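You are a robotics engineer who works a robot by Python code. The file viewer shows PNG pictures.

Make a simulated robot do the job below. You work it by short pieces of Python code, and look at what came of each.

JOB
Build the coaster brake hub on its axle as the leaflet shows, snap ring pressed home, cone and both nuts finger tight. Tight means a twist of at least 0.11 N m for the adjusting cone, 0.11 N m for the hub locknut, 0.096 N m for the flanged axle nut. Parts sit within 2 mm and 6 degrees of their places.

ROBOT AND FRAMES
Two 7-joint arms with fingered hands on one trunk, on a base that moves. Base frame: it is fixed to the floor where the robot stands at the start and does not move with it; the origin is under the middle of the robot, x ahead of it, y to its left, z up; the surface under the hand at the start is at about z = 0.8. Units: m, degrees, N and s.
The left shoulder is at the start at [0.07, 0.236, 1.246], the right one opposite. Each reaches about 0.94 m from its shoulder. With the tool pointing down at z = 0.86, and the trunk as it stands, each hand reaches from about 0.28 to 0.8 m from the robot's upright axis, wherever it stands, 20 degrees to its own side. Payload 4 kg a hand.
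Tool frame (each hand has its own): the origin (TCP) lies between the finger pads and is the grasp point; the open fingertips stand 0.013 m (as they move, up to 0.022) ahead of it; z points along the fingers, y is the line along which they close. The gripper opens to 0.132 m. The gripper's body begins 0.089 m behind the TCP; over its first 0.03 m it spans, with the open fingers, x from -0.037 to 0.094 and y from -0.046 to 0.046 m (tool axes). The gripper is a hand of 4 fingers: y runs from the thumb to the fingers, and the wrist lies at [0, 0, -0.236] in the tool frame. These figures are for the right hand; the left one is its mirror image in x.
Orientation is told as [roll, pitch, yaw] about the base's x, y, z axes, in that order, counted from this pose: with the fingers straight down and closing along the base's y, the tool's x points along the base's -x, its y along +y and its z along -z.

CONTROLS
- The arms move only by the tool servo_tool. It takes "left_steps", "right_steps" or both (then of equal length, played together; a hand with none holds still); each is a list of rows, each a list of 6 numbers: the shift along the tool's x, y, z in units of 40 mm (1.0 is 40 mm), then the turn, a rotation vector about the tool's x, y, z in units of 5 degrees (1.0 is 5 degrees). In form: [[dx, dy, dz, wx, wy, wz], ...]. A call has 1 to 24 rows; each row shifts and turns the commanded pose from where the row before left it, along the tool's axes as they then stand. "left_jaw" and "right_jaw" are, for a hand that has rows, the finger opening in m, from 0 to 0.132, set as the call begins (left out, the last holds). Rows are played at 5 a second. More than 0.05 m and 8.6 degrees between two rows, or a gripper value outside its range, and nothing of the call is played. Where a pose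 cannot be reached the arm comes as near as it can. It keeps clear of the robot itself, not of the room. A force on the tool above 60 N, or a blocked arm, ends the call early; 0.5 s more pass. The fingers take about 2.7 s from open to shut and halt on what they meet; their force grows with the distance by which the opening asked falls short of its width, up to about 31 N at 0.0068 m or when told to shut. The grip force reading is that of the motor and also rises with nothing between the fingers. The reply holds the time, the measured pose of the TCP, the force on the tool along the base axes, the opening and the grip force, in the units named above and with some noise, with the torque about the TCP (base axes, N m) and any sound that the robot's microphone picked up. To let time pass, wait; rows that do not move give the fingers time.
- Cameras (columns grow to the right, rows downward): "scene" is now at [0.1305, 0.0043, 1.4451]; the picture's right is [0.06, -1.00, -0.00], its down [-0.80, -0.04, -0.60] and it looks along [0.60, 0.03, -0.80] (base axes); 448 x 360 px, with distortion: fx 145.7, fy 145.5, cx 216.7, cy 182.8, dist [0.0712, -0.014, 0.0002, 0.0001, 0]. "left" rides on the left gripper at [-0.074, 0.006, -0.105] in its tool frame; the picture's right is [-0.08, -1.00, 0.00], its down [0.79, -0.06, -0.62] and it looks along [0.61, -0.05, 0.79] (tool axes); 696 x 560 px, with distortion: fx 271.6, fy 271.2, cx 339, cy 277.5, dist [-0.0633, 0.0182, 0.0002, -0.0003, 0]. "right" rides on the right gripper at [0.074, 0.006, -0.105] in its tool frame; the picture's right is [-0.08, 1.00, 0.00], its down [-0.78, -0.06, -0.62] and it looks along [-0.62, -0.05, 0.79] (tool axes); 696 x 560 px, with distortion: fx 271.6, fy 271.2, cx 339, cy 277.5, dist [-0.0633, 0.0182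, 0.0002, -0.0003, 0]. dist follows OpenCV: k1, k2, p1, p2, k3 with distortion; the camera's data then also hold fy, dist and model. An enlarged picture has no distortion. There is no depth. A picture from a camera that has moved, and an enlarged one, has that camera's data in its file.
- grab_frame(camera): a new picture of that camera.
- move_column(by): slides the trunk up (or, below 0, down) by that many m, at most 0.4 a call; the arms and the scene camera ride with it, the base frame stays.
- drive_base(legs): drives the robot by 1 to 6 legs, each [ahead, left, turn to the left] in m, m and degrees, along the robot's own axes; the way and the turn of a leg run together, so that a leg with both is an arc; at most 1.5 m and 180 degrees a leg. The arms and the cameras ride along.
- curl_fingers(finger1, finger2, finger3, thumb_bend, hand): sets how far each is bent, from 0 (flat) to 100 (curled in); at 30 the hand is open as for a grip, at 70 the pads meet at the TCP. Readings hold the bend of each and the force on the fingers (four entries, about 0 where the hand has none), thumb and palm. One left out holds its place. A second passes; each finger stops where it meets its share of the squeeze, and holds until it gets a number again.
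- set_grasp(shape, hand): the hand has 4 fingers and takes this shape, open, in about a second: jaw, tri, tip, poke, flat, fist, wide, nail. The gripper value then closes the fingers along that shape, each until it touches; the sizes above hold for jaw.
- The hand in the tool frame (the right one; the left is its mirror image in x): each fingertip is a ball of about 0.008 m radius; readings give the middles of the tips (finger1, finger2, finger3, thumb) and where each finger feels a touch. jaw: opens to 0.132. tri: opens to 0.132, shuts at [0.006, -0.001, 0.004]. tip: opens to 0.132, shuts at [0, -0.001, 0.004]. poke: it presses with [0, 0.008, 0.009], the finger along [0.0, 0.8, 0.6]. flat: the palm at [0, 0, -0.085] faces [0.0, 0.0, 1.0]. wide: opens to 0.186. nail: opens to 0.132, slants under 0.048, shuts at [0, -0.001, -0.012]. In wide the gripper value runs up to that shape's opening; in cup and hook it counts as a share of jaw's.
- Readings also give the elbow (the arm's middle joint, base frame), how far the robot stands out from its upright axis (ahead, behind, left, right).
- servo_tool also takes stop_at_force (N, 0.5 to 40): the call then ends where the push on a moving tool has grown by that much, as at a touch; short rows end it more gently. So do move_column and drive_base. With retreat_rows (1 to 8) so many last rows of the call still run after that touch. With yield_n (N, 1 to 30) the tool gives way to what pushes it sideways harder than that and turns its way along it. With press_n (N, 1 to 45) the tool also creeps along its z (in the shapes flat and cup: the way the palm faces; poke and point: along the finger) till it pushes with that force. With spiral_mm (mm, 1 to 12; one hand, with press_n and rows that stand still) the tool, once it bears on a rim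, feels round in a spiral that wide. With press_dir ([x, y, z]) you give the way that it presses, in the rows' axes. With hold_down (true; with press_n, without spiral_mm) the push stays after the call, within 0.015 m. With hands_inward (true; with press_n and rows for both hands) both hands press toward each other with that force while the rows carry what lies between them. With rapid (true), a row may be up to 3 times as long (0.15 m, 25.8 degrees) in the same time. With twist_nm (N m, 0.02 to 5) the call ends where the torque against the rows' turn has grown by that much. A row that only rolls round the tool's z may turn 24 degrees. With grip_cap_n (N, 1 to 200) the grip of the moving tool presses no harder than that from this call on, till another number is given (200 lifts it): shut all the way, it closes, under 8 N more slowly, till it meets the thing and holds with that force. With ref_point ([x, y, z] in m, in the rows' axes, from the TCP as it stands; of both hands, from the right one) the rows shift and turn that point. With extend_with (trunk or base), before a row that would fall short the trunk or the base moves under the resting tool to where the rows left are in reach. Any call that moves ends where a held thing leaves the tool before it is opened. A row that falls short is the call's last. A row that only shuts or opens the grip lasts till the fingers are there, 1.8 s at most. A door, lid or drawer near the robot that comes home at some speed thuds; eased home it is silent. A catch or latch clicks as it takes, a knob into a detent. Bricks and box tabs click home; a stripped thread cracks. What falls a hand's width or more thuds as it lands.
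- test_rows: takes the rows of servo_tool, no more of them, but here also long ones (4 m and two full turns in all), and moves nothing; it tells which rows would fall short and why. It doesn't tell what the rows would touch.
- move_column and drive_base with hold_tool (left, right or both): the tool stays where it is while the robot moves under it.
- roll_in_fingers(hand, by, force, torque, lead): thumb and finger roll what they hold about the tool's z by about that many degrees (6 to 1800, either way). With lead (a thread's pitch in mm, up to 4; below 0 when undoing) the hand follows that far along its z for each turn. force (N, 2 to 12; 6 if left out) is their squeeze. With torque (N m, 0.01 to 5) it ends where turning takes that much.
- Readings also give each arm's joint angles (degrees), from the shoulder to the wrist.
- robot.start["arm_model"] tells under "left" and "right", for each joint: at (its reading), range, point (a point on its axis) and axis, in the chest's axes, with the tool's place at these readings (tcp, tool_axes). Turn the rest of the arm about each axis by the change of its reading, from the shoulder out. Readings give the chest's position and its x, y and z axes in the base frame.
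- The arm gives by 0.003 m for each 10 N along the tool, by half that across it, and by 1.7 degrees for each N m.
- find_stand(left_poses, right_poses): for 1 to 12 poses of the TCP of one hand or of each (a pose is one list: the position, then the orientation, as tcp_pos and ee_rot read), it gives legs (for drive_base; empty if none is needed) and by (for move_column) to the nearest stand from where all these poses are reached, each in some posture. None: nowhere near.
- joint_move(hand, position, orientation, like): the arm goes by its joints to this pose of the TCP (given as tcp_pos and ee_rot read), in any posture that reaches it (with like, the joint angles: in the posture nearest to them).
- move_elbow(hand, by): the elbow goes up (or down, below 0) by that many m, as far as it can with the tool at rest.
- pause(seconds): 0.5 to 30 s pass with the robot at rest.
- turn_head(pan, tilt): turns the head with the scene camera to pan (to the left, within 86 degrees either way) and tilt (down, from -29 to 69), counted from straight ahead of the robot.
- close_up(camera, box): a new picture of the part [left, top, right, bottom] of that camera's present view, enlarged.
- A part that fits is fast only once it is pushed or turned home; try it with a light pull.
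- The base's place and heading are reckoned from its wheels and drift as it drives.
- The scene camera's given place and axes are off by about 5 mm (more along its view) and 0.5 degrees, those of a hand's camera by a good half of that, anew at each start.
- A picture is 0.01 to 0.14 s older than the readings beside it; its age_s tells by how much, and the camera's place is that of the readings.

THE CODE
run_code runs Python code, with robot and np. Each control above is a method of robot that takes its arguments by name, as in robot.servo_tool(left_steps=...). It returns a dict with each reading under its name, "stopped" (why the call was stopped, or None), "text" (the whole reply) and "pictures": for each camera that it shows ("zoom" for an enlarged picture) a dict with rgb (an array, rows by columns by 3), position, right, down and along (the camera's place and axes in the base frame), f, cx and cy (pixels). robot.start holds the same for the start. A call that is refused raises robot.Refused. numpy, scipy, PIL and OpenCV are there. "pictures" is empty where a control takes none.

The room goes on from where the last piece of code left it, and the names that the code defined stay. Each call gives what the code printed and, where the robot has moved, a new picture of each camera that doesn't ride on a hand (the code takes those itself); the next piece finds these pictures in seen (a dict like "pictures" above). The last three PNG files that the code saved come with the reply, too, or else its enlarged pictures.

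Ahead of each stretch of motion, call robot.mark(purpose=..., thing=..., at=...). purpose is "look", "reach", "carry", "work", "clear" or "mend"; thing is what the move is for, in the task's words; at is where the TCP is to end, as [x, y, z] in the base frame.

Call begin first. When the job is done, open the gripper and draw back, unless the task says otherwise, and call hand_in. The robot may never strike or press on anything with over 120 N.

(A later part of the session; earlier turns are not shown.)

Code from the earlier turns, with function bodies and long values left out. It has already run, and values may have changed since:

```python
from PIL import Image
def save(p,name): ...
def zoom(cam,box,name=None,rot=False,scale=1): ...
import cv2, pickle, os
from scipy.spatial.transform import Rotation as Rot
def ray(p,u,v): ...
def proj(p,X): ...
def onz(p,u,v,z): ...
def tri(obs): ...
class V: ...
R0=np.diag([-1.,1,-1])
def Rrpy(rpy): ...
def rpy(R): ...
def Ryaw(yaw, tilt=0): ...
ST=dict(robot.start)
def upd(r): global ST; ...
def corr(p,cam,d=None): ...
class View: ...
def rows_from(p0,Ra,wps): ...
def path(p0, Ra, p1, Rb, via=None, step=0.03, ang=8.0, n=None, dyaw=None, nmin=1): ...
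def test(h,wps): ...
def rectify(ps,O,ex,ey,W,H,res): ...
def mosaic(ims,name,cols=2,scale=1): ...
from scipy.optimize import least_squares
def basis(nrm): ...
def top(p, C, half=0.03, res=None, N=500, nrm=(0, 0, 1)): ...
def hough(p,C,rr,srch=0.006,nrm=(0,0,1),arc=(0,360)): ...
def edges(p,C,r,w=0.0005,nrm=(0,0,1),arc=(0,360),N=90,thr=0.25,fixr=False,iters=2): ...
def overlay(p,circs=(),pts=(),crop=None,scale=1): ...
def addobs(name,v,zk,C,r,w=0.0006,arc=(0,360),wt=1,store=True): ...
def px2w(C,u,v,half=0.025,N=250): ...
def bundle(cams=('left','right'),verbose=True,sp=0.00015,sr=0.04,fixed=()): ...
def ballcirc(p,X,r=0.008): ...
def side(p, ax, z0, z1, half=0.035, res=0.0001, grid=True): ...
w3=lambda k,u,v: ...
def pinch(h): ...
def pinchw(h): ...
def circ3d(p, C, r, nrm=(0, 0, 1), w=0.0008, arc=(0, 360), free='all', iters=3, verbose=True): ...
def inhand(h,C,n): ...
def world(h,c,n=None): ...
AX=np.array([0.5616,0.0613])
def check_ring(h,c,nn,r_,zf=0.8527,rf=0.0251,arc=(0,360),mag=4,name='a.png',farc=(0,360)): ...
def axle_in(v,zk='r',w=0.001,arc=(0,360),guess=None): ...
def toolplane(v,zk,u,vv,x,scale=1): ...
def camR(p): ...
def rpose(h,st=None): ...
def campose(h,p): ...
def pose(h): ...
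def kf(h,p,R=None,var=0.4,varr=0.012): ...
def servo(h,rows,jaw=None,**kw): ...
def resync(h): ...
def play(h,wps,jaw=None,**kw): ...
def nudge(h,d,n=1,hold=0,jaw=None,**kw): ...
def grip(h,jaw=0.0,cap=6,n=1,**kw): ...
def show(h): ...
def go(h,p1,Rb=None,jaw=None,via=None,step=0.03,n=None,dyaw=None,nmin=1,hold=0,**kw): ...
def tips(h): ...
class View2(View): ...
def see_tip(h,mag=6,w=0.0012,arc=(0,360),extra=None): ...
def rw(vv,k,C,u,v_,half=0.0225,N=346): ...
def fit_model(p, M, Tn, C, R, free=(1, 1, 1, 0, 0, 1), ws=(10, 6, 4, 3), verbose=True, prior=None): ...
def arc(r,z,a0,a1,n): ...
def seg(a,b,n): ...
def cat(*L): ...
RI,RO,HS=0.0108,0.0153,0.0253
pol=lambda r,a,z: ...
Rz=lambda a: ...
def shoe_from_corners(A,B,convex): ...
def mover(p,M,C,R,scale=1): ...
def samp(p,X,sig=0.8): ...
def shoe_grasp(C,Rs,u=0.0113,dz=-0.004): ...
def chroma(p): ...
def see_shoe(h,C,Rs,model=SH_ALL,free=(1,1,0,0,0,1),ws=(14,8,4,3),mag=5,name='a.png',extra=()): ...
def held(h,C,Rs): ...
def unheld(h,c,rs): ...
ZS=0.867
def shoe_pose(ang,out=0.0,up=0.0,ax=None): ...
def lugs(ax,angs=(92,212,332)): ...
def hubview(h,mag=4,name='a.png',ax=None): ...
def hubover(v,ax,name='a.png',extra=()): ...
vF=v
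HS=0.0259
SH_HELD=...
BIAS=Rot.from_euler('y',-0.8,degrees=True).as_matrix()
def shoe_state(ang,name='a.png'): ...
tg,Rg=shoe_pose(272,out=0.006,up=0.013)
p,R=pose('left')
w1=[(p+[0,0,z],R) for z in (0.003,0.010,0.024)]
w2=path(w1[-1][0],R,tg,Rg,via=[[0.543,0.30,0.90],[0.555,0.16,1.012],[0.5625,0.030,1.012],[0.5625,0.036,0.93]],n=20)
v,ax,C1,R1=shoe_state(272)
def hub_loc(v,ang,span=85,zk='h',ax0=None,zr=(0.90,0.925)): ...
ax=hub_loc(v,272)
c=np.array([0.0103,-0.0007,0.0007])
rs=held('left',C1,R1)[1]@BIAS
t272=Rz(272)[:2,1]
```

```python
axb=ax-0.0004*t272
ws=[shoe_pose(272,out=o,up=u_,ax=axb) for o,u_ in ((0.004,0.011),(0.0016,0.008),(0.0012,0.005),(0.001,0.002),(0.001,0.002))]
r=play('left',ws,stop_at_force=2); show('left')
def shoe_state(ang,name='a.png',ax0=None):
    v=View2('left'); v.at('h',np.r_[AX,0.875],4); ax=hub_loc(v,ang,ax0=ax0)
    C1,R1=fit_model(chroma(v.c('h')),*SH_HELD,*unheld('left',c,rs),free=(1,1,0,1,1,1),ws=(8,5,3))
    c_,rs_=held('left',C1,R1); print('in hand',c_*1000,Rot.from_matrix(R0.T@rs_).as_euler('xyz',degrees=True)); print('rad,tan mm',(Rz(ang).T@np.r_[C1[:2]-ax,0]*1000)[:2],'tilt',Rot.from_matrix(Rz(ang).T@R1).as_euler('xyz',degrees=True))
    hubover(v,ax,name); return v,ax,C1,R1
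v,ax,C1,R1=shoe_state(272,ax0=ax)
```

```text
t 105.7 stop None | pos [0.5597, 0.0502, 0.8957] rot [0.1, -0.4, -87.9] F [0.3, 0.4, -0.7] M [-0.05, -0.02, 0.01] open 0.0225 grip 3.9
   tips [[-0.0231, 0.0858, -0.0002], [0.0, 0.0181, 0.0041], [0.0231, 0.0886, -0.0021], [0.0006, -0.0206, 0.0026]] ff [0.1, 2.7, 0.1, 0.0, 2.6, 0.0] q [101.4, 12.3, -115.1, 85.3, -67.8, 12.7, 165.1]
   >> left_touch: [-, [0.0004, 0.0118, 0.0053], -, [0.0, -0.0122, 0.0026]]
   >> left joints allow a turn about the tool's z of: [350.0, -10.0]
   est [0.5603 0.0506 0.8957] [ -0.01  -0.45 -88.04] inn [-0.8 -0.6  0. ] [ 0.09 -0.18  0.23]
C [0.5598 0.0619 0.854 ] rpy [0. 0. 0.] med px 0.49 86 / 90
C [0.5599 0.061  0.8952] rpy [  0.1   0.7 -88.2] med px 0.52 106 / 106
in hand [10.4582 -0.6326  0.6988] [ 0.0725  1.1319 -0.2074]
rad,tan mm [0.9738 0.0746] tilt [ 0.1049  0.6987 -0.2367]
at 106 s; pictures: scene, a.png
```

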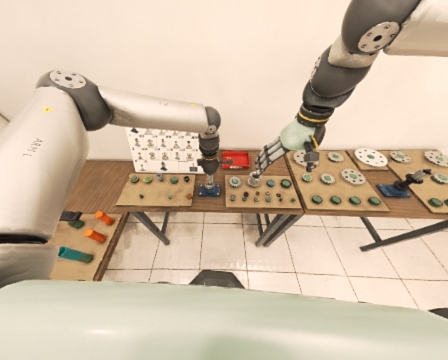

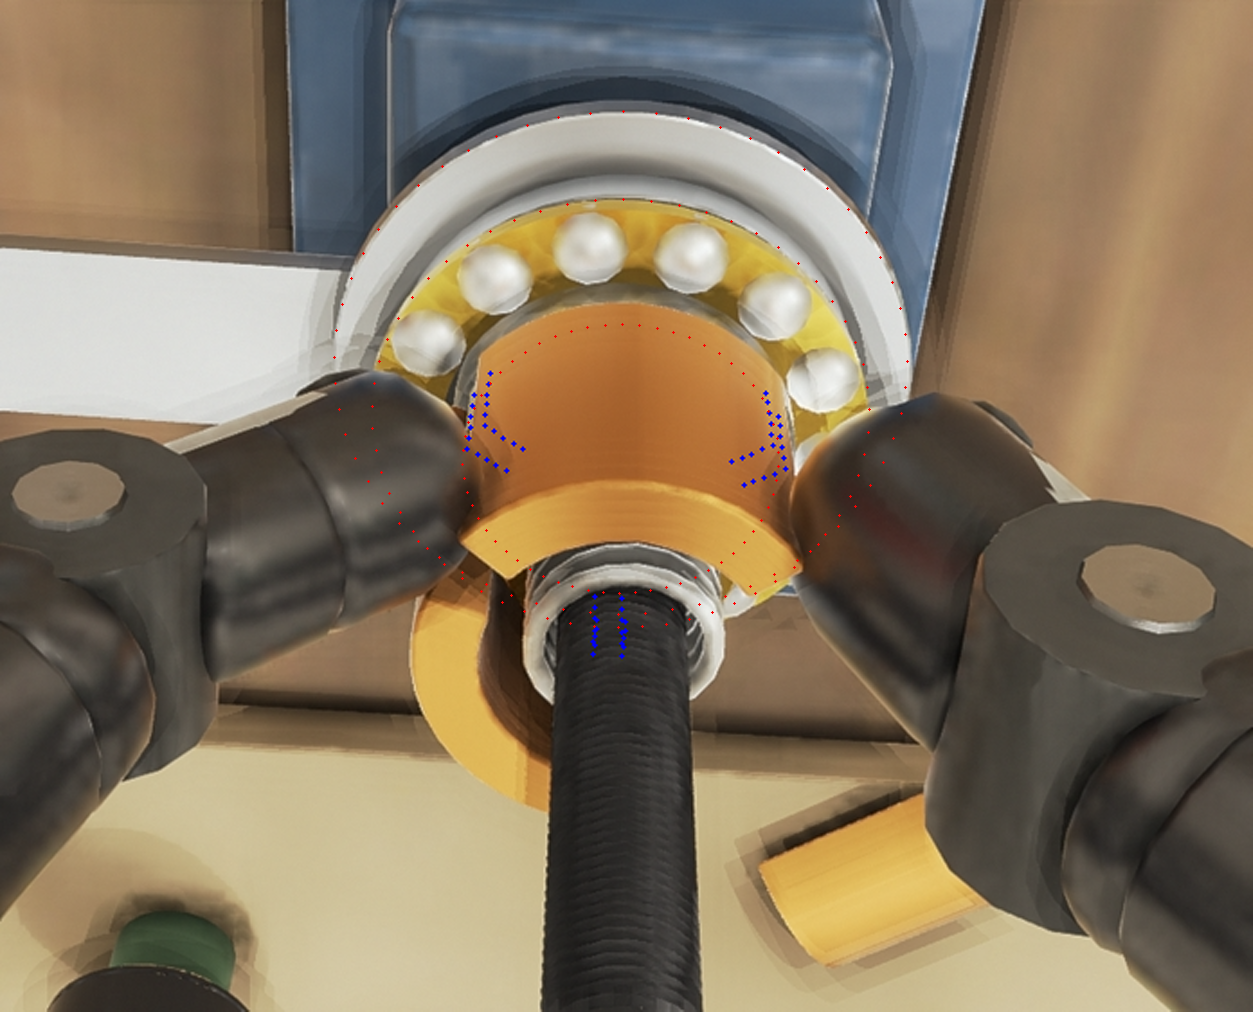

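```python
p,R=pose('left'); d=Rz(272)@np.array([-0.0011,-0.0004,0])
r=play('left',[(p+d+[0,0,-z],R) for z in (0.0008,0.0018,0.0026,0.0031,0.0031,0.0031)],stop_at_force=1.5); show('left')
v,ax,C1,R1=shoe_state(272,ax0=ax)
Cn,Rn=fit_model(chroma(v.c('h')),*cat(arc(RI,0,-30,30,20),arc(RO,0,-35,35,26)),np.r_[ax,ZS+HS],Rz(32),free=(1,1,0,0,0,0),ws=(10,6,3)); print('neighbour',(Rz(32).T@np.r_[Cn[:2]-ax,0]*1000)[:2])
```

```text
t 107.4 stop stopped in row 6 (left hand): the force on the tool changed by as much as was asked; the commanded pose now lies on the row's line, as far along as the tool got | pos [0.5599, 0.0523, 0.8922] rot [0.1, -0.4, -87.9] F [0.2, -0.4, 0.3] M [-0.04, 0.0, -0.03] open 0.0225 grip 4.2
   tips [[-0.0231, 0.0858, -0.0002], [0.0, 0.0181, 0.0041], [0.0231, 0.0886, -0.0021], [0.0006, -0.0206, 0.0026]] ff [0.0, 2.7, 0.0, 0.0, 2.8, 0.0] q [101.2, 12.5, -115.2, 85.4, -67.6, 12.4, 165.0]
   >> left_touch: [-, [0.0, 0.0124, 0.005], -, [0.0007, -0.012, 0.0029]]
   >> left joints allow a turn about the tool's z of: [350.0, -10.0]
   >> stopped in row 6 (left hand): the force on the tool changed by as much as was asked; the commanded pose now lies on the row's line, as far along as the tool got
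   est [0.5603 0.0519 0.8922] [  0.09  -0.41 -87.92] inn [-0.6  0.7 -0.7] [ 0.04 -0.07  0.13]
C [0.5601 0.0616 0.854 ] rpy [0. 0. 0.] med px 0.5 88 / 90
C [0.5593 0.0623 0.8922] rpy [  0.1  -1.  -88.4] med px 0.66 106 / 106
in hand [10.4295 -0.7074  0.6991] [ 0.0212 -0.5974 -0.3873]
rad,tan mm [-0.735  -0.7802] tilt [ 0.1321 -0.9747 -0.4002]
C [0.5617 0.0608 0.8929] rpy [ 0.  0. 32.] med px 0.92 46 / 46
neighbour [ 0.8291 -1.512 ]
at 107 s; pictures: scene, a.png
```

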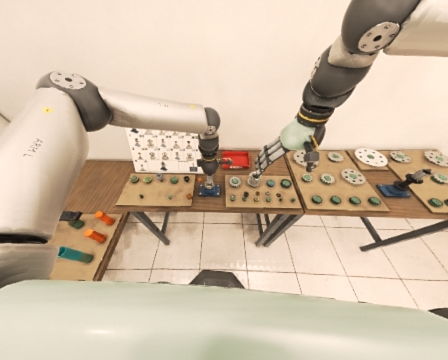

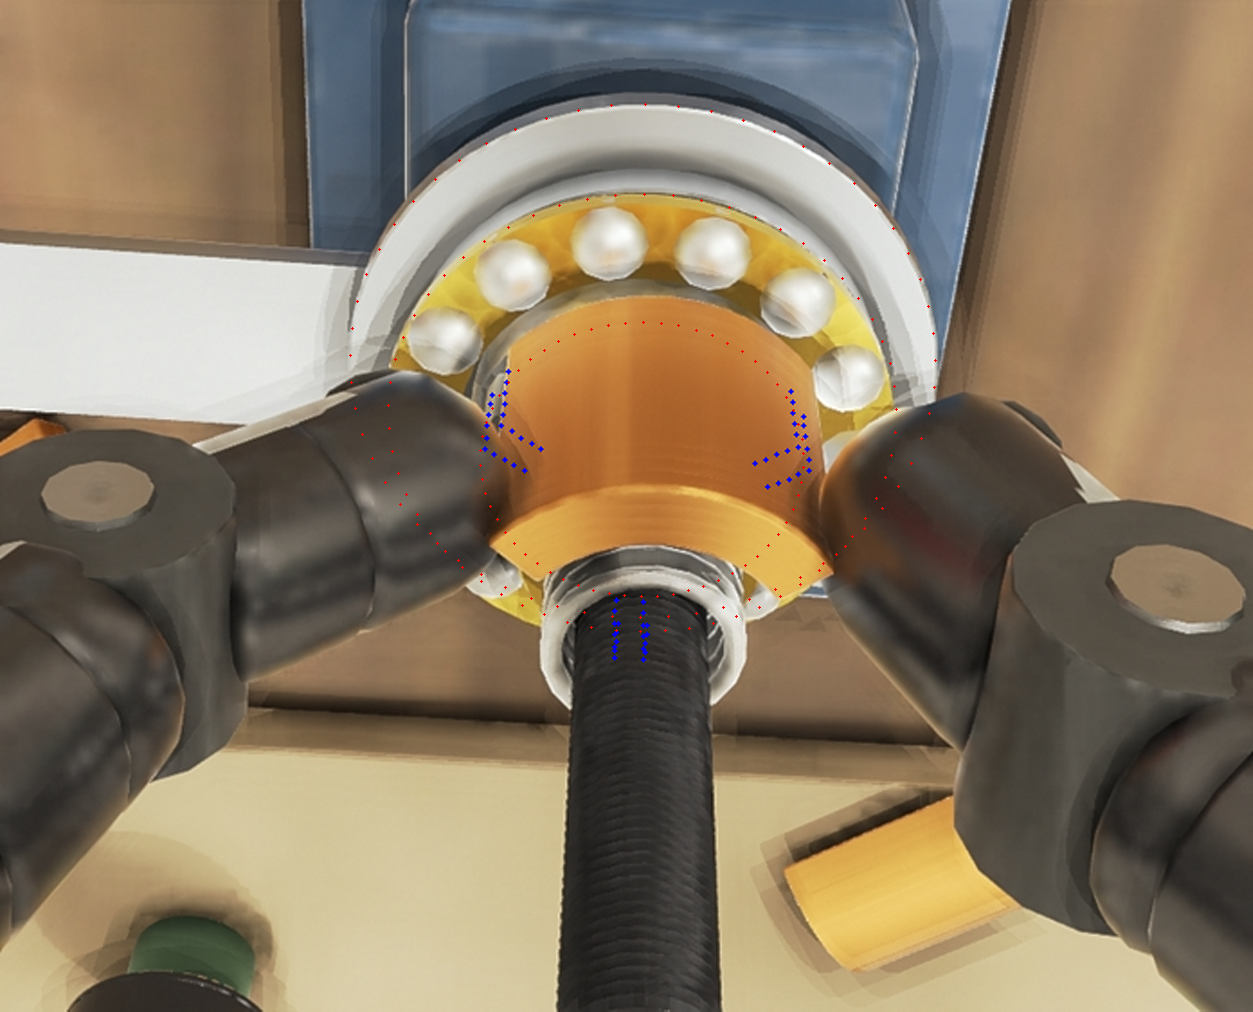

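```python
print(r['text'][-400:])
save(v.full,'a.png'); s=V('scene',[172,150,247,210],'b.png',False,2)
```

```text
728, 0.212]
robot x, y, heading: [0.0005, 0.001, 0.1]
stands out: [0.66, 0.288, 0.36, 0.507]
chest position: [0.0051, -0.0006, 1.248]
chest axes: [[1.0, 0.0, -0.0038], [0.0, 1.0, 0.0007], [0.0038, -0.0007, 1.0]]
head pan, tilt: [3.2, 53.1]
stopped in row 6 (left hand): the force on the tool changed by as much as was asked; the commanded pose now lies on the row's line, as far along as the tool got
at 107 s; pictures: a.png, b.png
```

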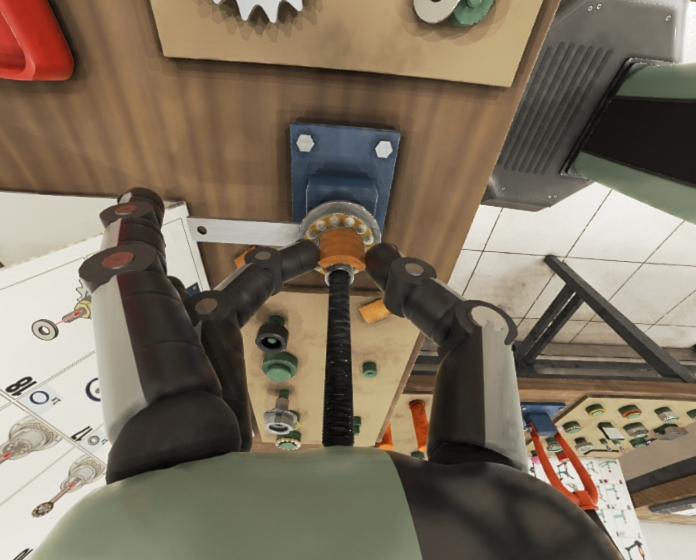

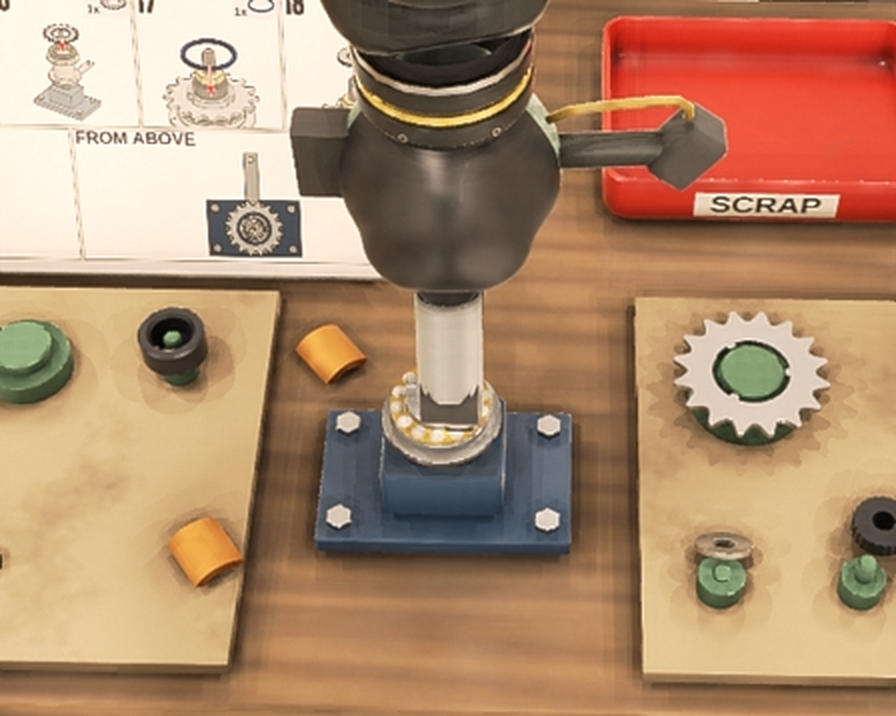

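```python
def Rside(h,ang,alpha):
    u=Rz(ang)[:,0]; up=np.array([0,0,1.]); a=np.radians(alpha)
    z=-(u*np.cos(a)+up*np.sin(a)); cam=up*np.cos(a)-u*np.sin(a)
    x=cam if h=='right' else -cam
    return np.stack([x,np.cross(z,x),z],1)
for al in (0,15,30):
    Rt=Rside('left',152,al); P=np.r_[AX,0.885]+Rz(152)[:,0]*0.004
    print('L152',al,rpy(Rt).round(1)); test('left',[(np.array([0.55,0.13,0.92]),Ryaw(180)),(np.array([0.55,0.16,0.92]),Ryaw(65)),(P-Rt[:,2]*0.06+[0,0,0.01],Rt),(P,Rt)])
for al in (15,30):
    Rt=Rside('right',272,al); P=np.r_[AX,0.885]+Rz(272)[:,0]*0.004
    print('R272',al,rpy(Rt).round(1)); test('right',[(np.array([0.50,-0.15,1.0]),Ryaw(60)),(P-Rt[:,2]*0.16+[0,0,0.01],Rt)])
    print(robot.find_stand(right_poses=[list(map(float,np.r_[P,rpy(Rt)]))])['text'])
print(robot.find_stand(right_poses=[[0.503,0.155,0.805]+list(map(float,rpy(Ryaw(32,-15))))])['text'])
```

```text
solution.py:74: UserWarning: Gimbal lock detected. Setting third angle to zero since it is not possible to uniquely determine all angles.
L152 0 [-28. -90.   0.]
left hand would fall short: row 3, 4 (row 3: joint 3, 6 at its end (1 is at the shoulder); short by 0.009 m and 13.0 degrees; another posture of the arm reaches the last pose; with extend_with the robot looks for a place from which the rows are in reach)
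left fingertips at the last pose, as now bent (base frame): [[0.598, 0.139, 0.907], [0.571, 0.077, 0.884], [0.598, 0.143, 0.861], [0.551, 0.044, 0.884]]
L152 15 [ -0. -75. -28.]
left hand would fall short: row 3, 4 (row 3: joint 3 at its end (1 is at the shoulder); short by 0.023 m and 31.0 degrees; another posture of the arm reaches the last pose; with extend_with the robot looks for a place from which the rows are in reach)
left fingertips at the last pose, as now bent (base frame): [[0.603, 0.137, 0.906], [0.571, 0.077, 0.883], [0.593, 0.146, 0.862], [0.551, 0.044, 0.883]]
L152 30 [  0. -60. -28.]
left hand would fall short: row 3, 4 (row 3: joint 3, 7 at its end (1 is at the shoulder); short by 0.004 m and 6.0 degrees; another posture of the arm reaches the last pose; with extend_with the robot looks for a place from which the rows are in reach)
left fingertips at the last pose, as now bent (base frame): [[0.608, 0.134, 0.904], [0.57, 0.077, 0.882], [0.588, 0.148, 0.865], [0.551, 0.045, 0.883]]
R272 15 [ -0.  75. -88.]
every row is in reach
right fingertips at the last pose, as now bent (base frame): [[0.64, -0.084, 0.958], [0.64, -0.09, 0.936], [0.64, -0.096, 0.914], [0.491, -0.096, 0.936]]
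legs: []
by: -0.1
R272 30 [  0.  60. -88.]
every row is in reach
right fingertips at the last pose, as now bent (base frame): [[0.639, -0.063, 0.993], [0.639, -0.074, 0.973], [0.64, -0.086, 0.954], [0.49, -0.08, 0.974]]
legs: []
by: 0.0
legs: []
by: 0.0
at 107 s; pictures: scene
```

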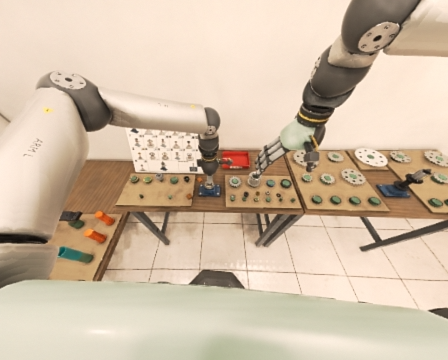

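```python
AM=robot.start['arm_model']
def fk(h,q,chest=None):
    m=AM[h]; Rr=np.eye(3); t=np.zeros(3); pts=[];axs=[]
    for i in range(7):
        a=np.array(m['axis'][i]); a=a/np.linalg.norm(a); pt=np.array(m['point'][i])
        pts.append(Rr@pt+t); axs.append(Rr@a)
        Ri=Rot.from_rotvec(a*np.radians(q[i]-m['at'][i])).as_matrix(); t=t+Rr@(pt-Ri@pt); Rr=Rr@Ri
    cp=np.array(ST['chest position']) if chest is None else np.array(chest); ca=np.array(ST['chest axes']).T
    TA=np.array(m['tool_axes']).T
    return cp+ca@(Rr@np.array(m['tcp'])+t),ca@Rr@TA,cp+np.array(pts)@ca.T
def ik(h,P,Rt,q0,chest=None,elbow=None):
    lim=np.array(AM[h]['range']); mid=lim.mean(1); half=(lim[:,1]-lim[:,0])/2
    def f(q):
        p,R,pts=fk(h,q,chest); e=[(p-P)*1000,Rot.from_matrix(R@Rt.T).as_rotvec(degrees=True)*3,0.3*((q-mid)/half)**4]
        if elbow is not None: e.append([(pts[3][2]-elbow)*100])
        return np.concatenate(e)
    o=least_squares(f,np.clip(q0,lim[:,0]+.5,lim[:,1]-.5),bounds=(lim[:,0],lim[:,1]))
    return o.x,float(np.linalg.norm(o.fun[:6])),float(np.min(np.minimum(o.x-lim[:,0],lim[:,1]-o.x)))
p_,R_,pts=fk('left',ST['left_joint angles']); print(p_,rpy(R_),pts[3],ST['left_tcp_pos'],ST['left_elbow'])
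def postures(h,P,Rt,N=25,chest=None):
    lim=np.array(AM[h]['range']); rng=np.random.default_rng(0); out=[]
    for i in range(N):
        q,e,m=ik(h,P,Rt,rng.uniform(lim[:,0],lim[:,1]),chest)
        if e<1.5 and not any(np.abs(q-o[0]).max()<12 for o in out): out.append((q,m))
    for q,m in out: print('   ',q.round(0),'margin',round(m),'elbow',fk(h,q,chest)[2][3].round(2))
    return out
for al in (0,15,30):
    print('L152',al); postures('left',np.r_[AX,0.885],Rside('left',152,al),15)
for al in (15,25,35):
    print('R272',al); postures('right',np.r_[AX,0.885],Rside('right',272,al),15)
print('R pick A'); postures('right',np.array([0.503,0.155,0.805]),Ryaw(32,-15),15)
print('L pick A'); postures('left',np.array([0.503,0.155,0.805]),Ryaw(32,15),15)
```

```text
[0.5583 0.0524 0.8941] [  0.3657  -0.3975 -88.0361] [0.4126 0.2823 1.3022] [0.5599, 0.0523, 0.8922] [0.4131, 0.2807, 1.3021]
L152 0
    [-10.  21. -27. 108.   3.   0. 104.] margin 36 elbow [0.04 0.35 0.92]
L152 15
    [ -9.  20. -23. 117.  -6. -24. 106.] margin 27 elbow [0.05 0.34 0.92]
L152 30
    [ -5.  14. -16. 121. -22. -48. 112.] margin 23 elbow [0.07 0.31 0.91]
R272 15
    [ 47.  27. -59.  73. -49.  29. 118.] margin 35 elbow [ 0.32 -0.37  1.04]
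R272 25
    [ 51.  28. -62.  78. -52.  20. 124.] margin 32 elbow [ 0.33 -0.38  1.06]
R272 35
    [ 57.  28. -67.  81. -54.  13. 130.] margin 30 elbow [ 0.35 -0.37  1.09]
R pick A
    [  82.   -8. -106.   76.  -65.  -17.   51.] margin 15 elbow [ 0.41 -0.16  1.19]
    [ 21. -15. -45.  84.   9. -94. -84.] margin 8 elbow [ 0.21 -0.13  0.95]
L pick A
    [  90.   29. -117.   86.  -63.   17.  -90.] margin 21 elbow [0.39 0.38 1.24]
at 107 s; pictures: none, as the robot has not moved
```

```python
robot.mark(purpose='mend',thing='brake shoe to the far gap',at=[0.571,0.067,0.894])
rs=held('left',C1,R1)[1]@BIAS
p,R=pose('left')
w=[(p+Rz(272)@np.array([o,0,z]),R) for o,z in ((0.0005,0.003),(0.002,0.008))]
axm=np.array([0.5608,0.0615])
for k in range(0,30):
    a=272-240*k/29; w.append(shoe_pose(a,out=0.006,up=0.014,ax=axm))
rows=rows_from(p,R,w); print(max(np.linalg.norm(x[3:])*5 for x in rows))
r=play('left',w+[w[-1]]); show('left')
v,ax,C1,R1=shoe_state(32)
```

```text
8.275862068965669
t 114.8 stop None | pos [0.5748, 0.0715, 0.9064] rot [0.2, 1.4, 32.7] F [1.2, -0.7, -0.9] M [0.0, -0.02, 0.01] open 0.0217 grip 4.2
   tips [[-0.0231, 0.0858, -0.0002], [0.0, 0.0181, 0.0041], [0.0231, 0.0892, -0.002], [0.0006, -0.0206, 0.0026]] ff [0.0, 3.2, 0.1, 0.0, 3.2, 0.0] q [108.8, 10.6, -126.8, 84.9, -58.1, 22.4, -72.9]
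   >> left_touch: [-, [0.0002, 0.0119, 0.0052], -, [-0.0003, -0.0119, 0.003]]
   >> left joints allow a turn about the tool's z of: [110.0, -250.0]
   est [0.5745 0.0714 0.9064] [ 0.19  1.38 32.56] inn [0.6 0.2 0. ] [-0.    0.08  0.49]
C [0.5616 0.061  0.854 ] rpy [0. 0. 0.] med px 0.44 90 / 90
C [0.5666 0.0655 0.9059] rpy [-1.1  2.6 31.9] med px 0.47 106 / 106
in hand [10.3031 -0.7536  0.6999] [-1.342   1.1959 -0.709 ]
rad,tan mm [6.6357 1.192 ] tilt [-1.1393  2.5553 -0.0823]
at 115 s; pictures: scene, a.png
```

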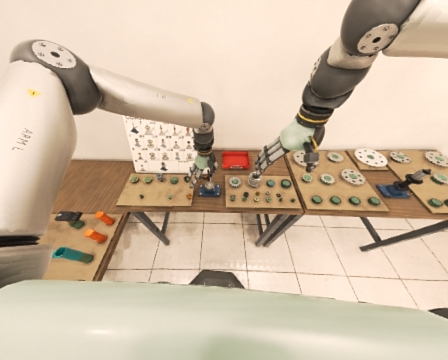

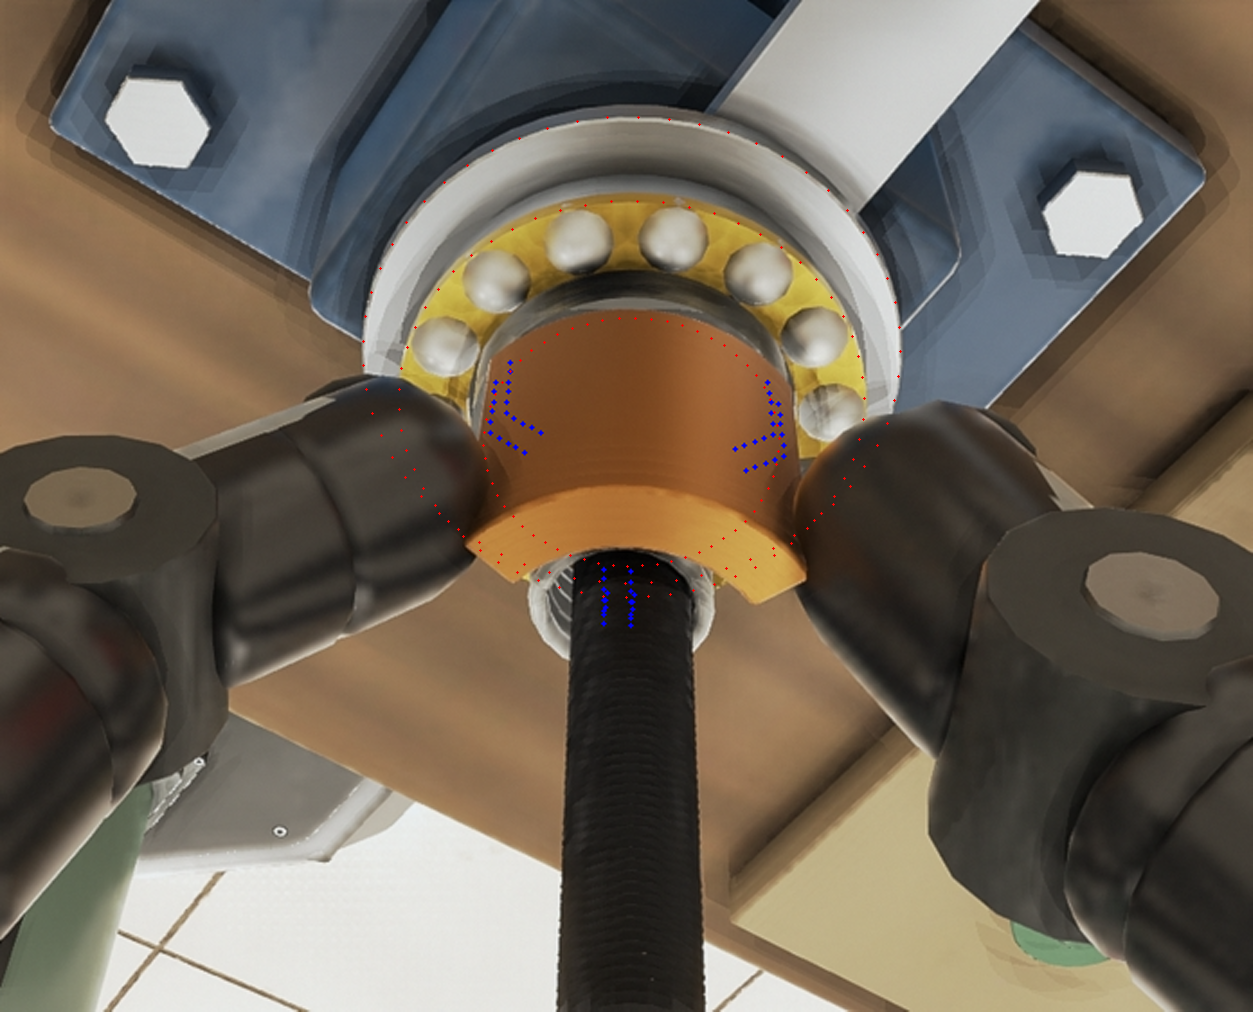

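```python
c=np.array([0.0103,-0.00075,0.0007]); rs=held('left',C1,R1)[1]
ws=[shoe_pose(32,out=o,up=u_,ax=ax) for o,u_ in ((0.003,0.012),(0.0008,0.009),(0.0003,0.005),(0.0002,0.002),(0.0002,0.002))]
r=play('left',ws,stop_at_force=2); show('left')
v,ax,C1,R1=shoe_state(32,ax0=ax)
```

```text
t 116.0 stop None | pos [0.5682, 0.0673, 0.8959] rot [1.0, -1.1, 32.7] F [0.2, 0.1, -0.3] M [0.04, 0.01, 0.02] open 0.0217 grip 4.2
   tips [[-0.0231, 0.0858, -0.0002], [0.0, 0.0181, 0.0041], [0.0231, 0.0892, -0.002], [0.0006, -0.0206, 0.0026]] ff [0.0, 3.3, 0.0, 0.1, 3.3, 0.0] q [108.2, 9.1, -126.9, 86.2, -58.4, 19.1, -70.6]
   >> left_touch: [-, [-0.0001, 0.0118, 0.0045], -, [0.0002, -0.0116, 0.0028]]
   >> left joints allow a turn about the tool's z of: [110.0, -250.0]
   est [0.5695 0.0673 0.8959] [ 1.21 -1.17 32.69] inn [-1.8  0.   0.1] [-0.34 -0.08  0.01]
C [0.5615 0.0608 0.854 ] rpy [0. 0. 0.] med px 0.47 89 / 90
C [0.5612 0.0611 0.8954] rpy [-0.2 -0.  31.6] med px 0.54 105 / 106
in hand [10.3434 -0.7137  0.6999] [-1.3547  1.0796 -1.1414]
rad,tan mm [-0.0969  0.341 ] tilt [-0.186  -0.0376 -0.4353]
at 116 s; pictures: scene, a.png
```

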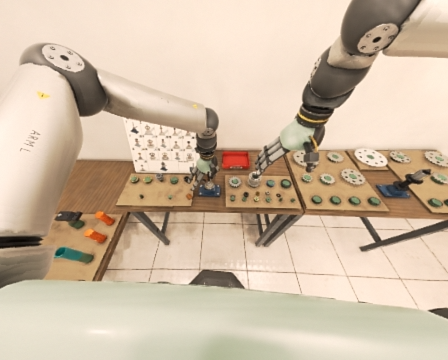

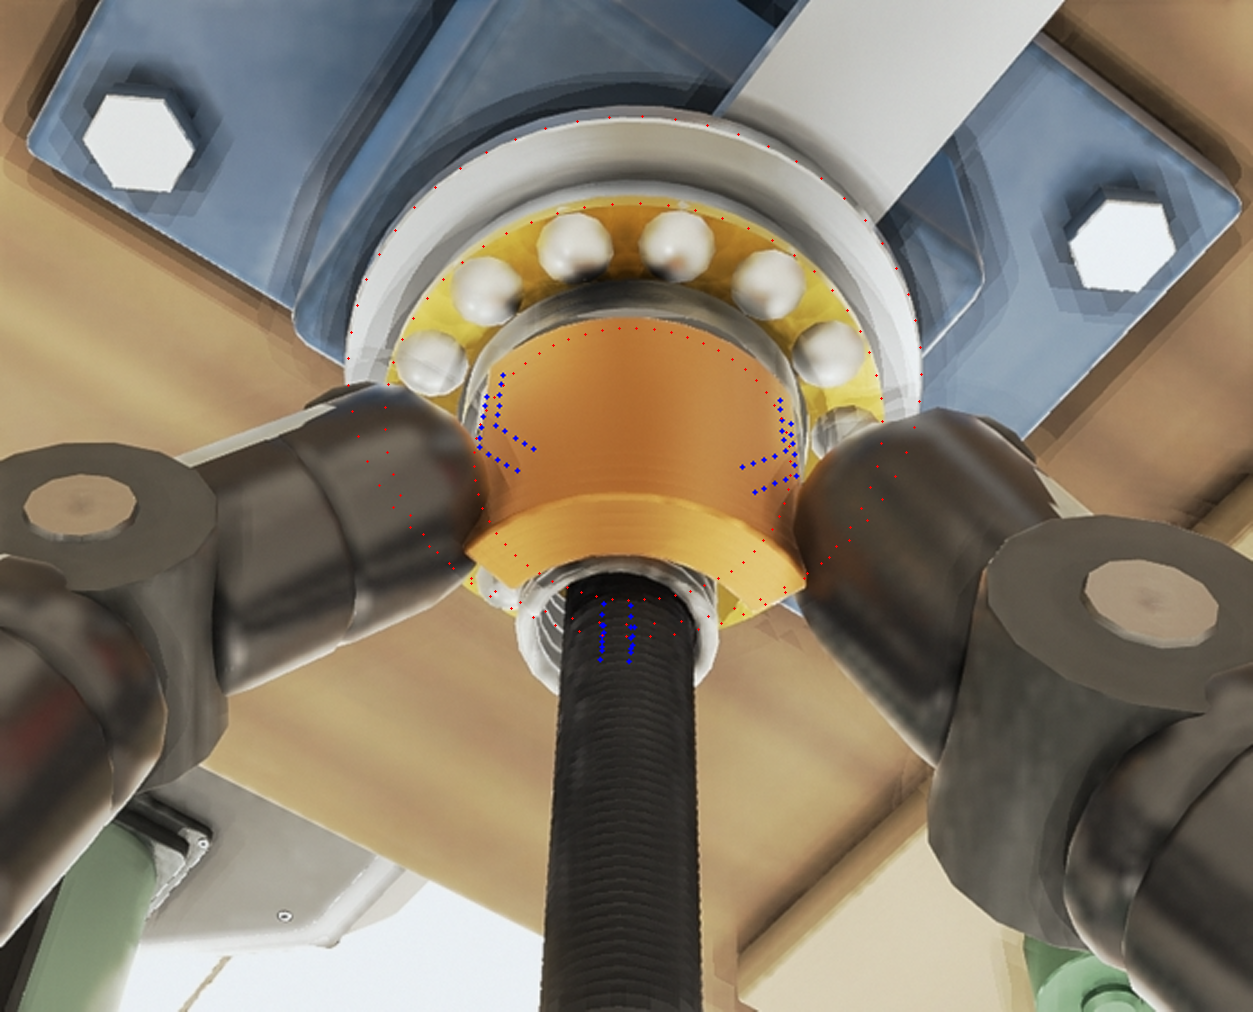

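```python
p,R=pose('left'); d=Rz(32)@np.array([-0.0003,-0.0003,0])
r=play('left',[(p+d+[0,0,-z],R) for z in (0.0008,0.0018,0.0026,0.0032,0.0032,0.0032)],stop_at_force=1.5); show('left')
v,ax,C1,R1=shoe_state(32,ax0=ax)
```

```text
t 117.4 stop None | pos [0.5685, 0.0679, 0.8941] rot [1.0, -1.1, 32.7] F [0.4, 0.2, -0.1] M [0.02, 0.0, 0.02] open 0.0217 grip 4.1
   tips [[-0.0231, 0.0858, -0.0002], [0.0, 0.0181, 0.0041], [0.0231, 0.0892, -0.002], [0.0006, -0.0206, 0.0026]] ff [0.1, 3.3, 0.1, 0.0, 3.1, 0.1] q [107.9, 9.0, -127.0, 86.1, -58.3, 18.9, -70.6]
   >> left_touch: [-, [0.0007, 0.012, 0.0065], -, [0.0002, -0.0119, 0.0024]]
   >> left joints allow a turn about the tool's z of: [110.0, -250.0]
   est [0.5692 0.0671 0.8933] [ 1.1  -1.13 32.69] inn [-0.9  1.1  1. ] [-0.14 -0.05  0.01]
C [0.5613 0.0613 0.854 ] rpy [0. 0. 0.] med px 0.48 89 / 90
C [0.5611 0.0611 0.8924] rpy [-0.2 -0.1 31.8] med px 0.56 106 / 106
in hand [10.2743 -0.7539  0.7004] [-1.3019  1.0372 -0.9206]
rad,tan mm [-0.3189 -0.1376] tilt [-0.2219 -0.0742 -0.225 ]
at 117 s; pictures: scene, a.png
```

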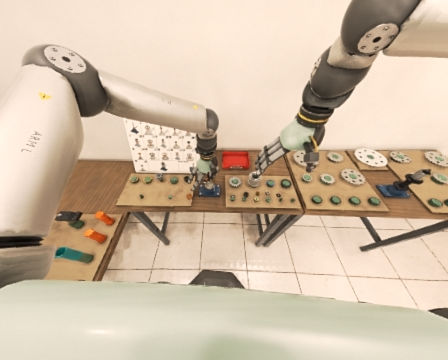

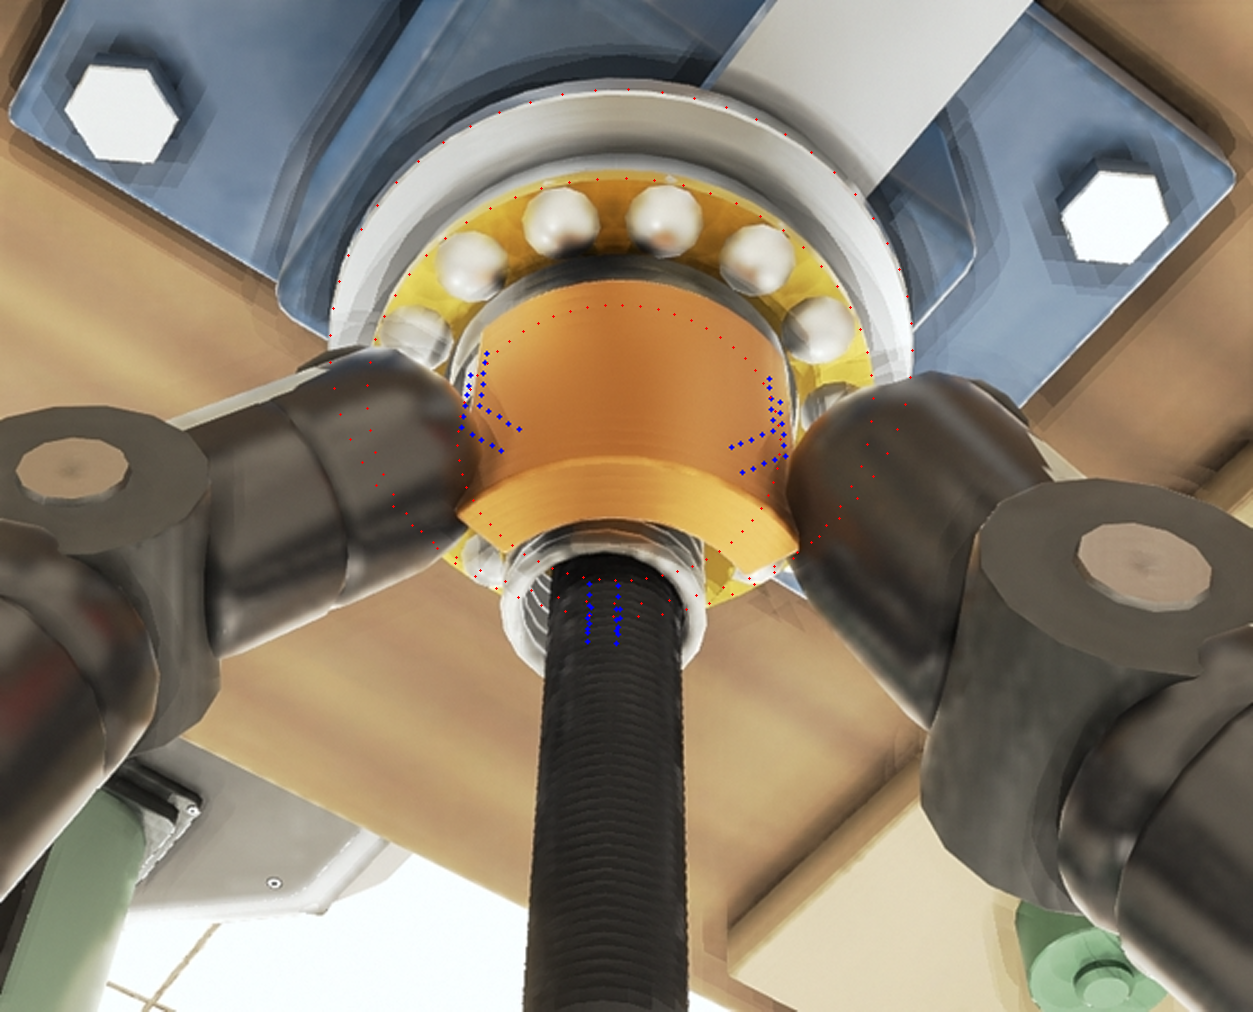

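```python
p,R=pose('left'); d=Rz(32)@np.array([-0.0003,0,0])
r=play('left',[(p+d+[0,0,-z],R) for z in (0.0003,0.0010,0.0010,0.0010,0.0010)],stop_at_force=1.5); show('left')
v,ax,C1,R1=shoe_state(32,ax0=ax)
```

```text
t 118.6 stop None | pos [0.5698, 0.0672, 0.8931] rot [1.0, -1.1, 32.7] F [0.3, -0.4, 0.4] M [0.04, 0.0, 0.02] open 0.0217 grip 4.3
   tips [[-0.0231, 0.0858, -0.0002], [0.0, 0.0181, 0.0041], [0.0231, 0.0892, -0.002], [0.0006, -0.0206, 0.0026]] ff [0.0, 3.2, 0.0, 0.1, 3.3, 0.0] q [107.8, 9.0, -127.0, 86.0, -58.2, 18.9, -70.6]
   >> left_touch: [-, [0.0003, 0.0118, 0.0047], -, [0.0006, -0.0114, 0.003]]
   >> left joints allow a turn about the tool's z of: [110.0, -250.0]
   est [0.5692 0.0671 0.8925] [ 1.04 -1.12 32.68] inn [0.7 0.1 0.8] [-0.07 -0.01  0.02]
C [0.5613 0.061  0.854 ] rpy [0. 0. 0.] med px 0.45 89 / 90
C [0.561  0.0608 0.8917] rpy [-0.1 -0.2 31.7] med px 0.59 106 / 106
in hand [10.4378 -0.8082  0.6963] [-1.1235  0.8585 -1.003 ]
rad,tan mm [-0.316  -0.0423] tilt [-0.0621 -0.2383 -0.2878]
at 119 s; pictures: scene, a.png
```

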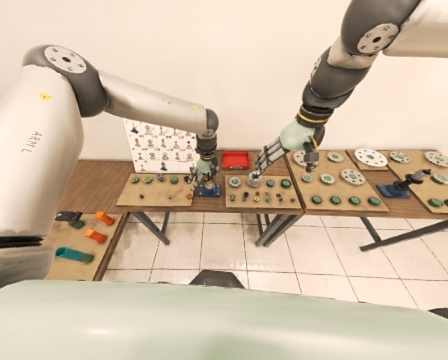

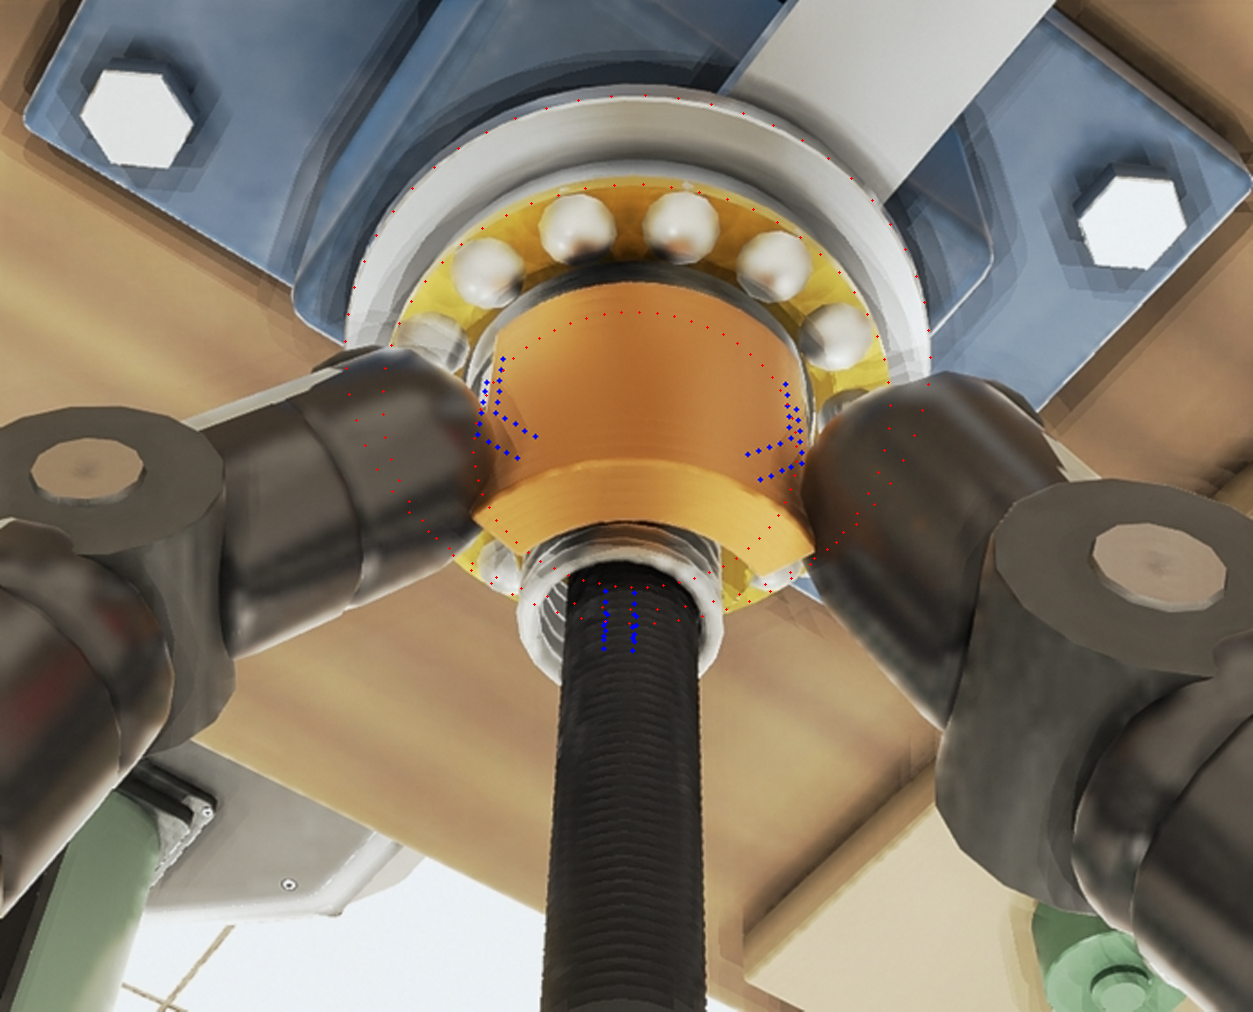

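```python
robot.mark(purpose='clear',thing='brake shoe',at=[0.60,0.10,0.92])
r=grip('left',0.034,4)
v,ax,C1,R1=shoe_state(32,ax0=ax)
```

```text
t 120.1 stop None | pos [0.5698, 0.0673, 0.8929] rot [1.0, -1.1, 32.7] F [0.6, -0.1, 1.1] M [0.0, 0.04, 0.01] open 0.0329 grip 0.0
   tips [[-0.0237, 0.1016, -0.0118], [-0.001, 0.0253, 0.0055], [0.0228, 0.0968, -0.007], [-0.0004, -0.026, 0.0039]] ff [0.0, 0.2, 0.0, 0.0, 0.0, 0.0] q [107.8, 9.0, -127.0, 86.0, -58.2, 18.9, -70.6]
   >> left joints allow a turn about the tool's z of: [110.0, -250.0]
   est [0.5694 0.0671 0.8926] [ 1.04 -1.12 32.7 ] inn [0.4 0.2 0.3] [-0.04 -0.01 -0.  ]
C [0.5613 0.0609 0.854 ] rpy [0. 0. 0.] med px 0.46 89 / 90
C [0.5609 0.0606 0.8917] rpy [ 0.1 -0.7 31.7] med px 0.56 106 / 106
in hand [10.6829 -0.9225  0.6894] [-0.9385  0.3783 -1.0187]
rad,tan mm [-0.5042 -0.0906] tilt [ 0.1233 -0.7181 -0.3123]
at 120 s; pictures: scene, a.png
```

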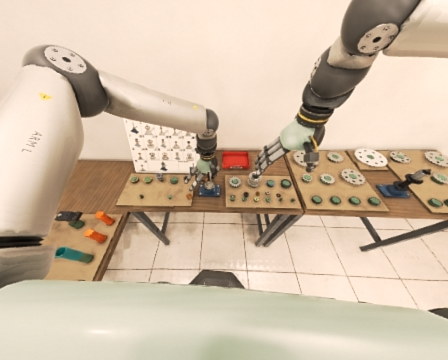

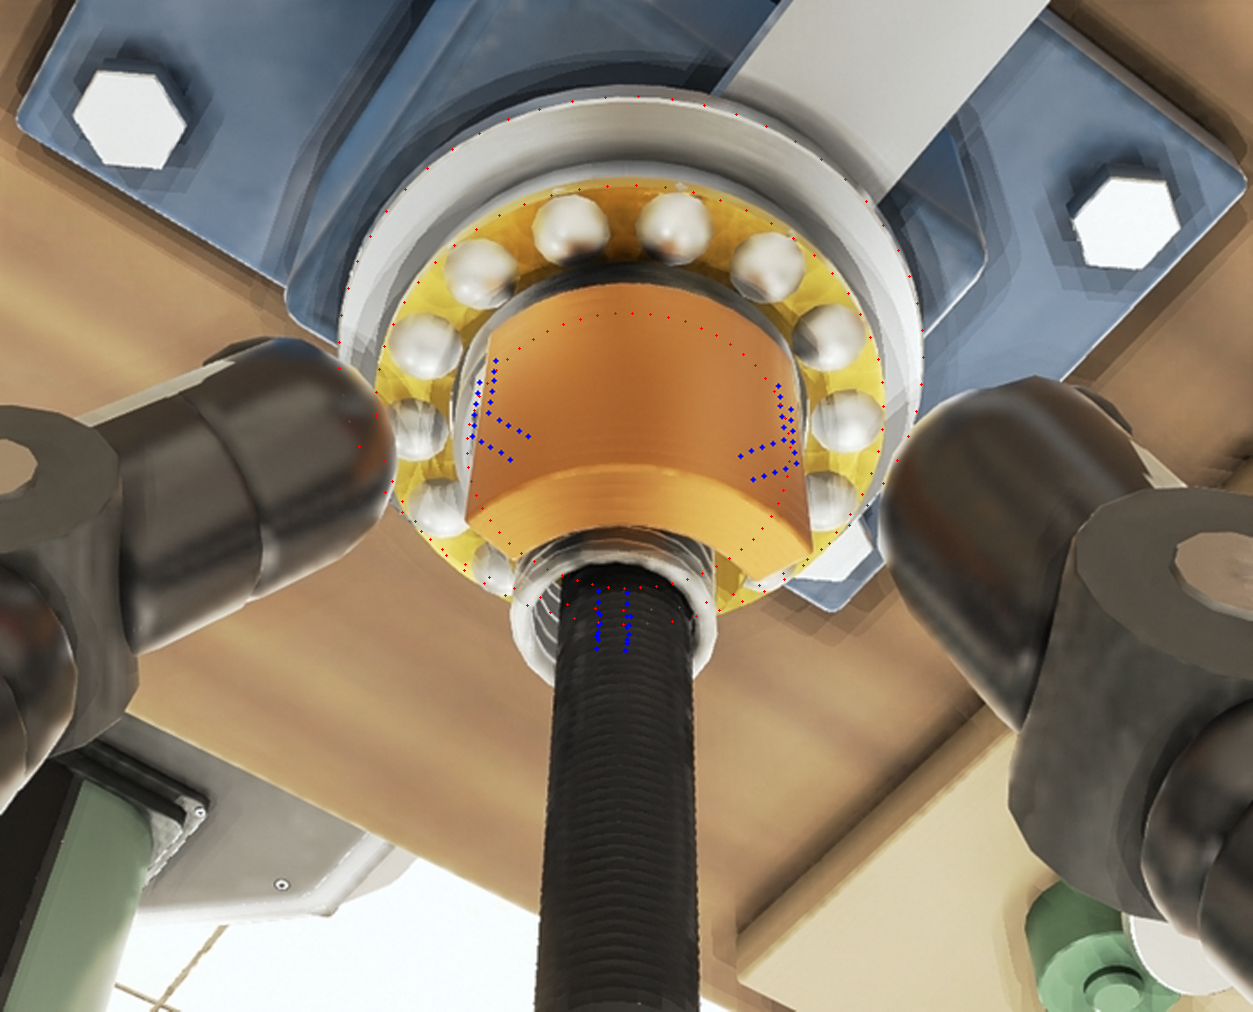

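```python
vB=v; vB.at('B',[0.63,0.118,0.805],2.2); vB.at('B6',[0.63,0.118,0.805],5)
def gridtop(p,C,half,N=900):
    im=top(p,C,half,N=N); res=2*half/N
    for x in np.arange(np.ceil((C[0]-half)*100)/100,C[0]+half,0.01):
        y=int(round((C[0]+half-x)/res)); cv2.line(im,(0,y),(12,y),(0,255,255),1); cv2.putText(im,'%.0f'%(x*1000),(14,y+4),0,0.4,(0,255,255),1)
    for yy in np.arange(np.ceil((C[1]-half)*100)/100,C[1]+half,0.01):
        x=int(round((C[1]+half-yy)/res)); cv2.line(im,(x,0),(x,12),(0,255,255),1); cv2.putText(im,'%.0f'%(yy*1000),(x-12,24),0,0.4,(0,255,255),1)
    return im
Image.fromarray(gridtop(vB.c('B'),[0.625,0.125,0.803],0.075,1000)).save('a.png')
Image.fromarray(gridtop(vF.c('ly'),[0.503,0.158,0.811],0.03,600)).save('b.png')
```

```text
at 120 s; pictures: a.png, b.png
```

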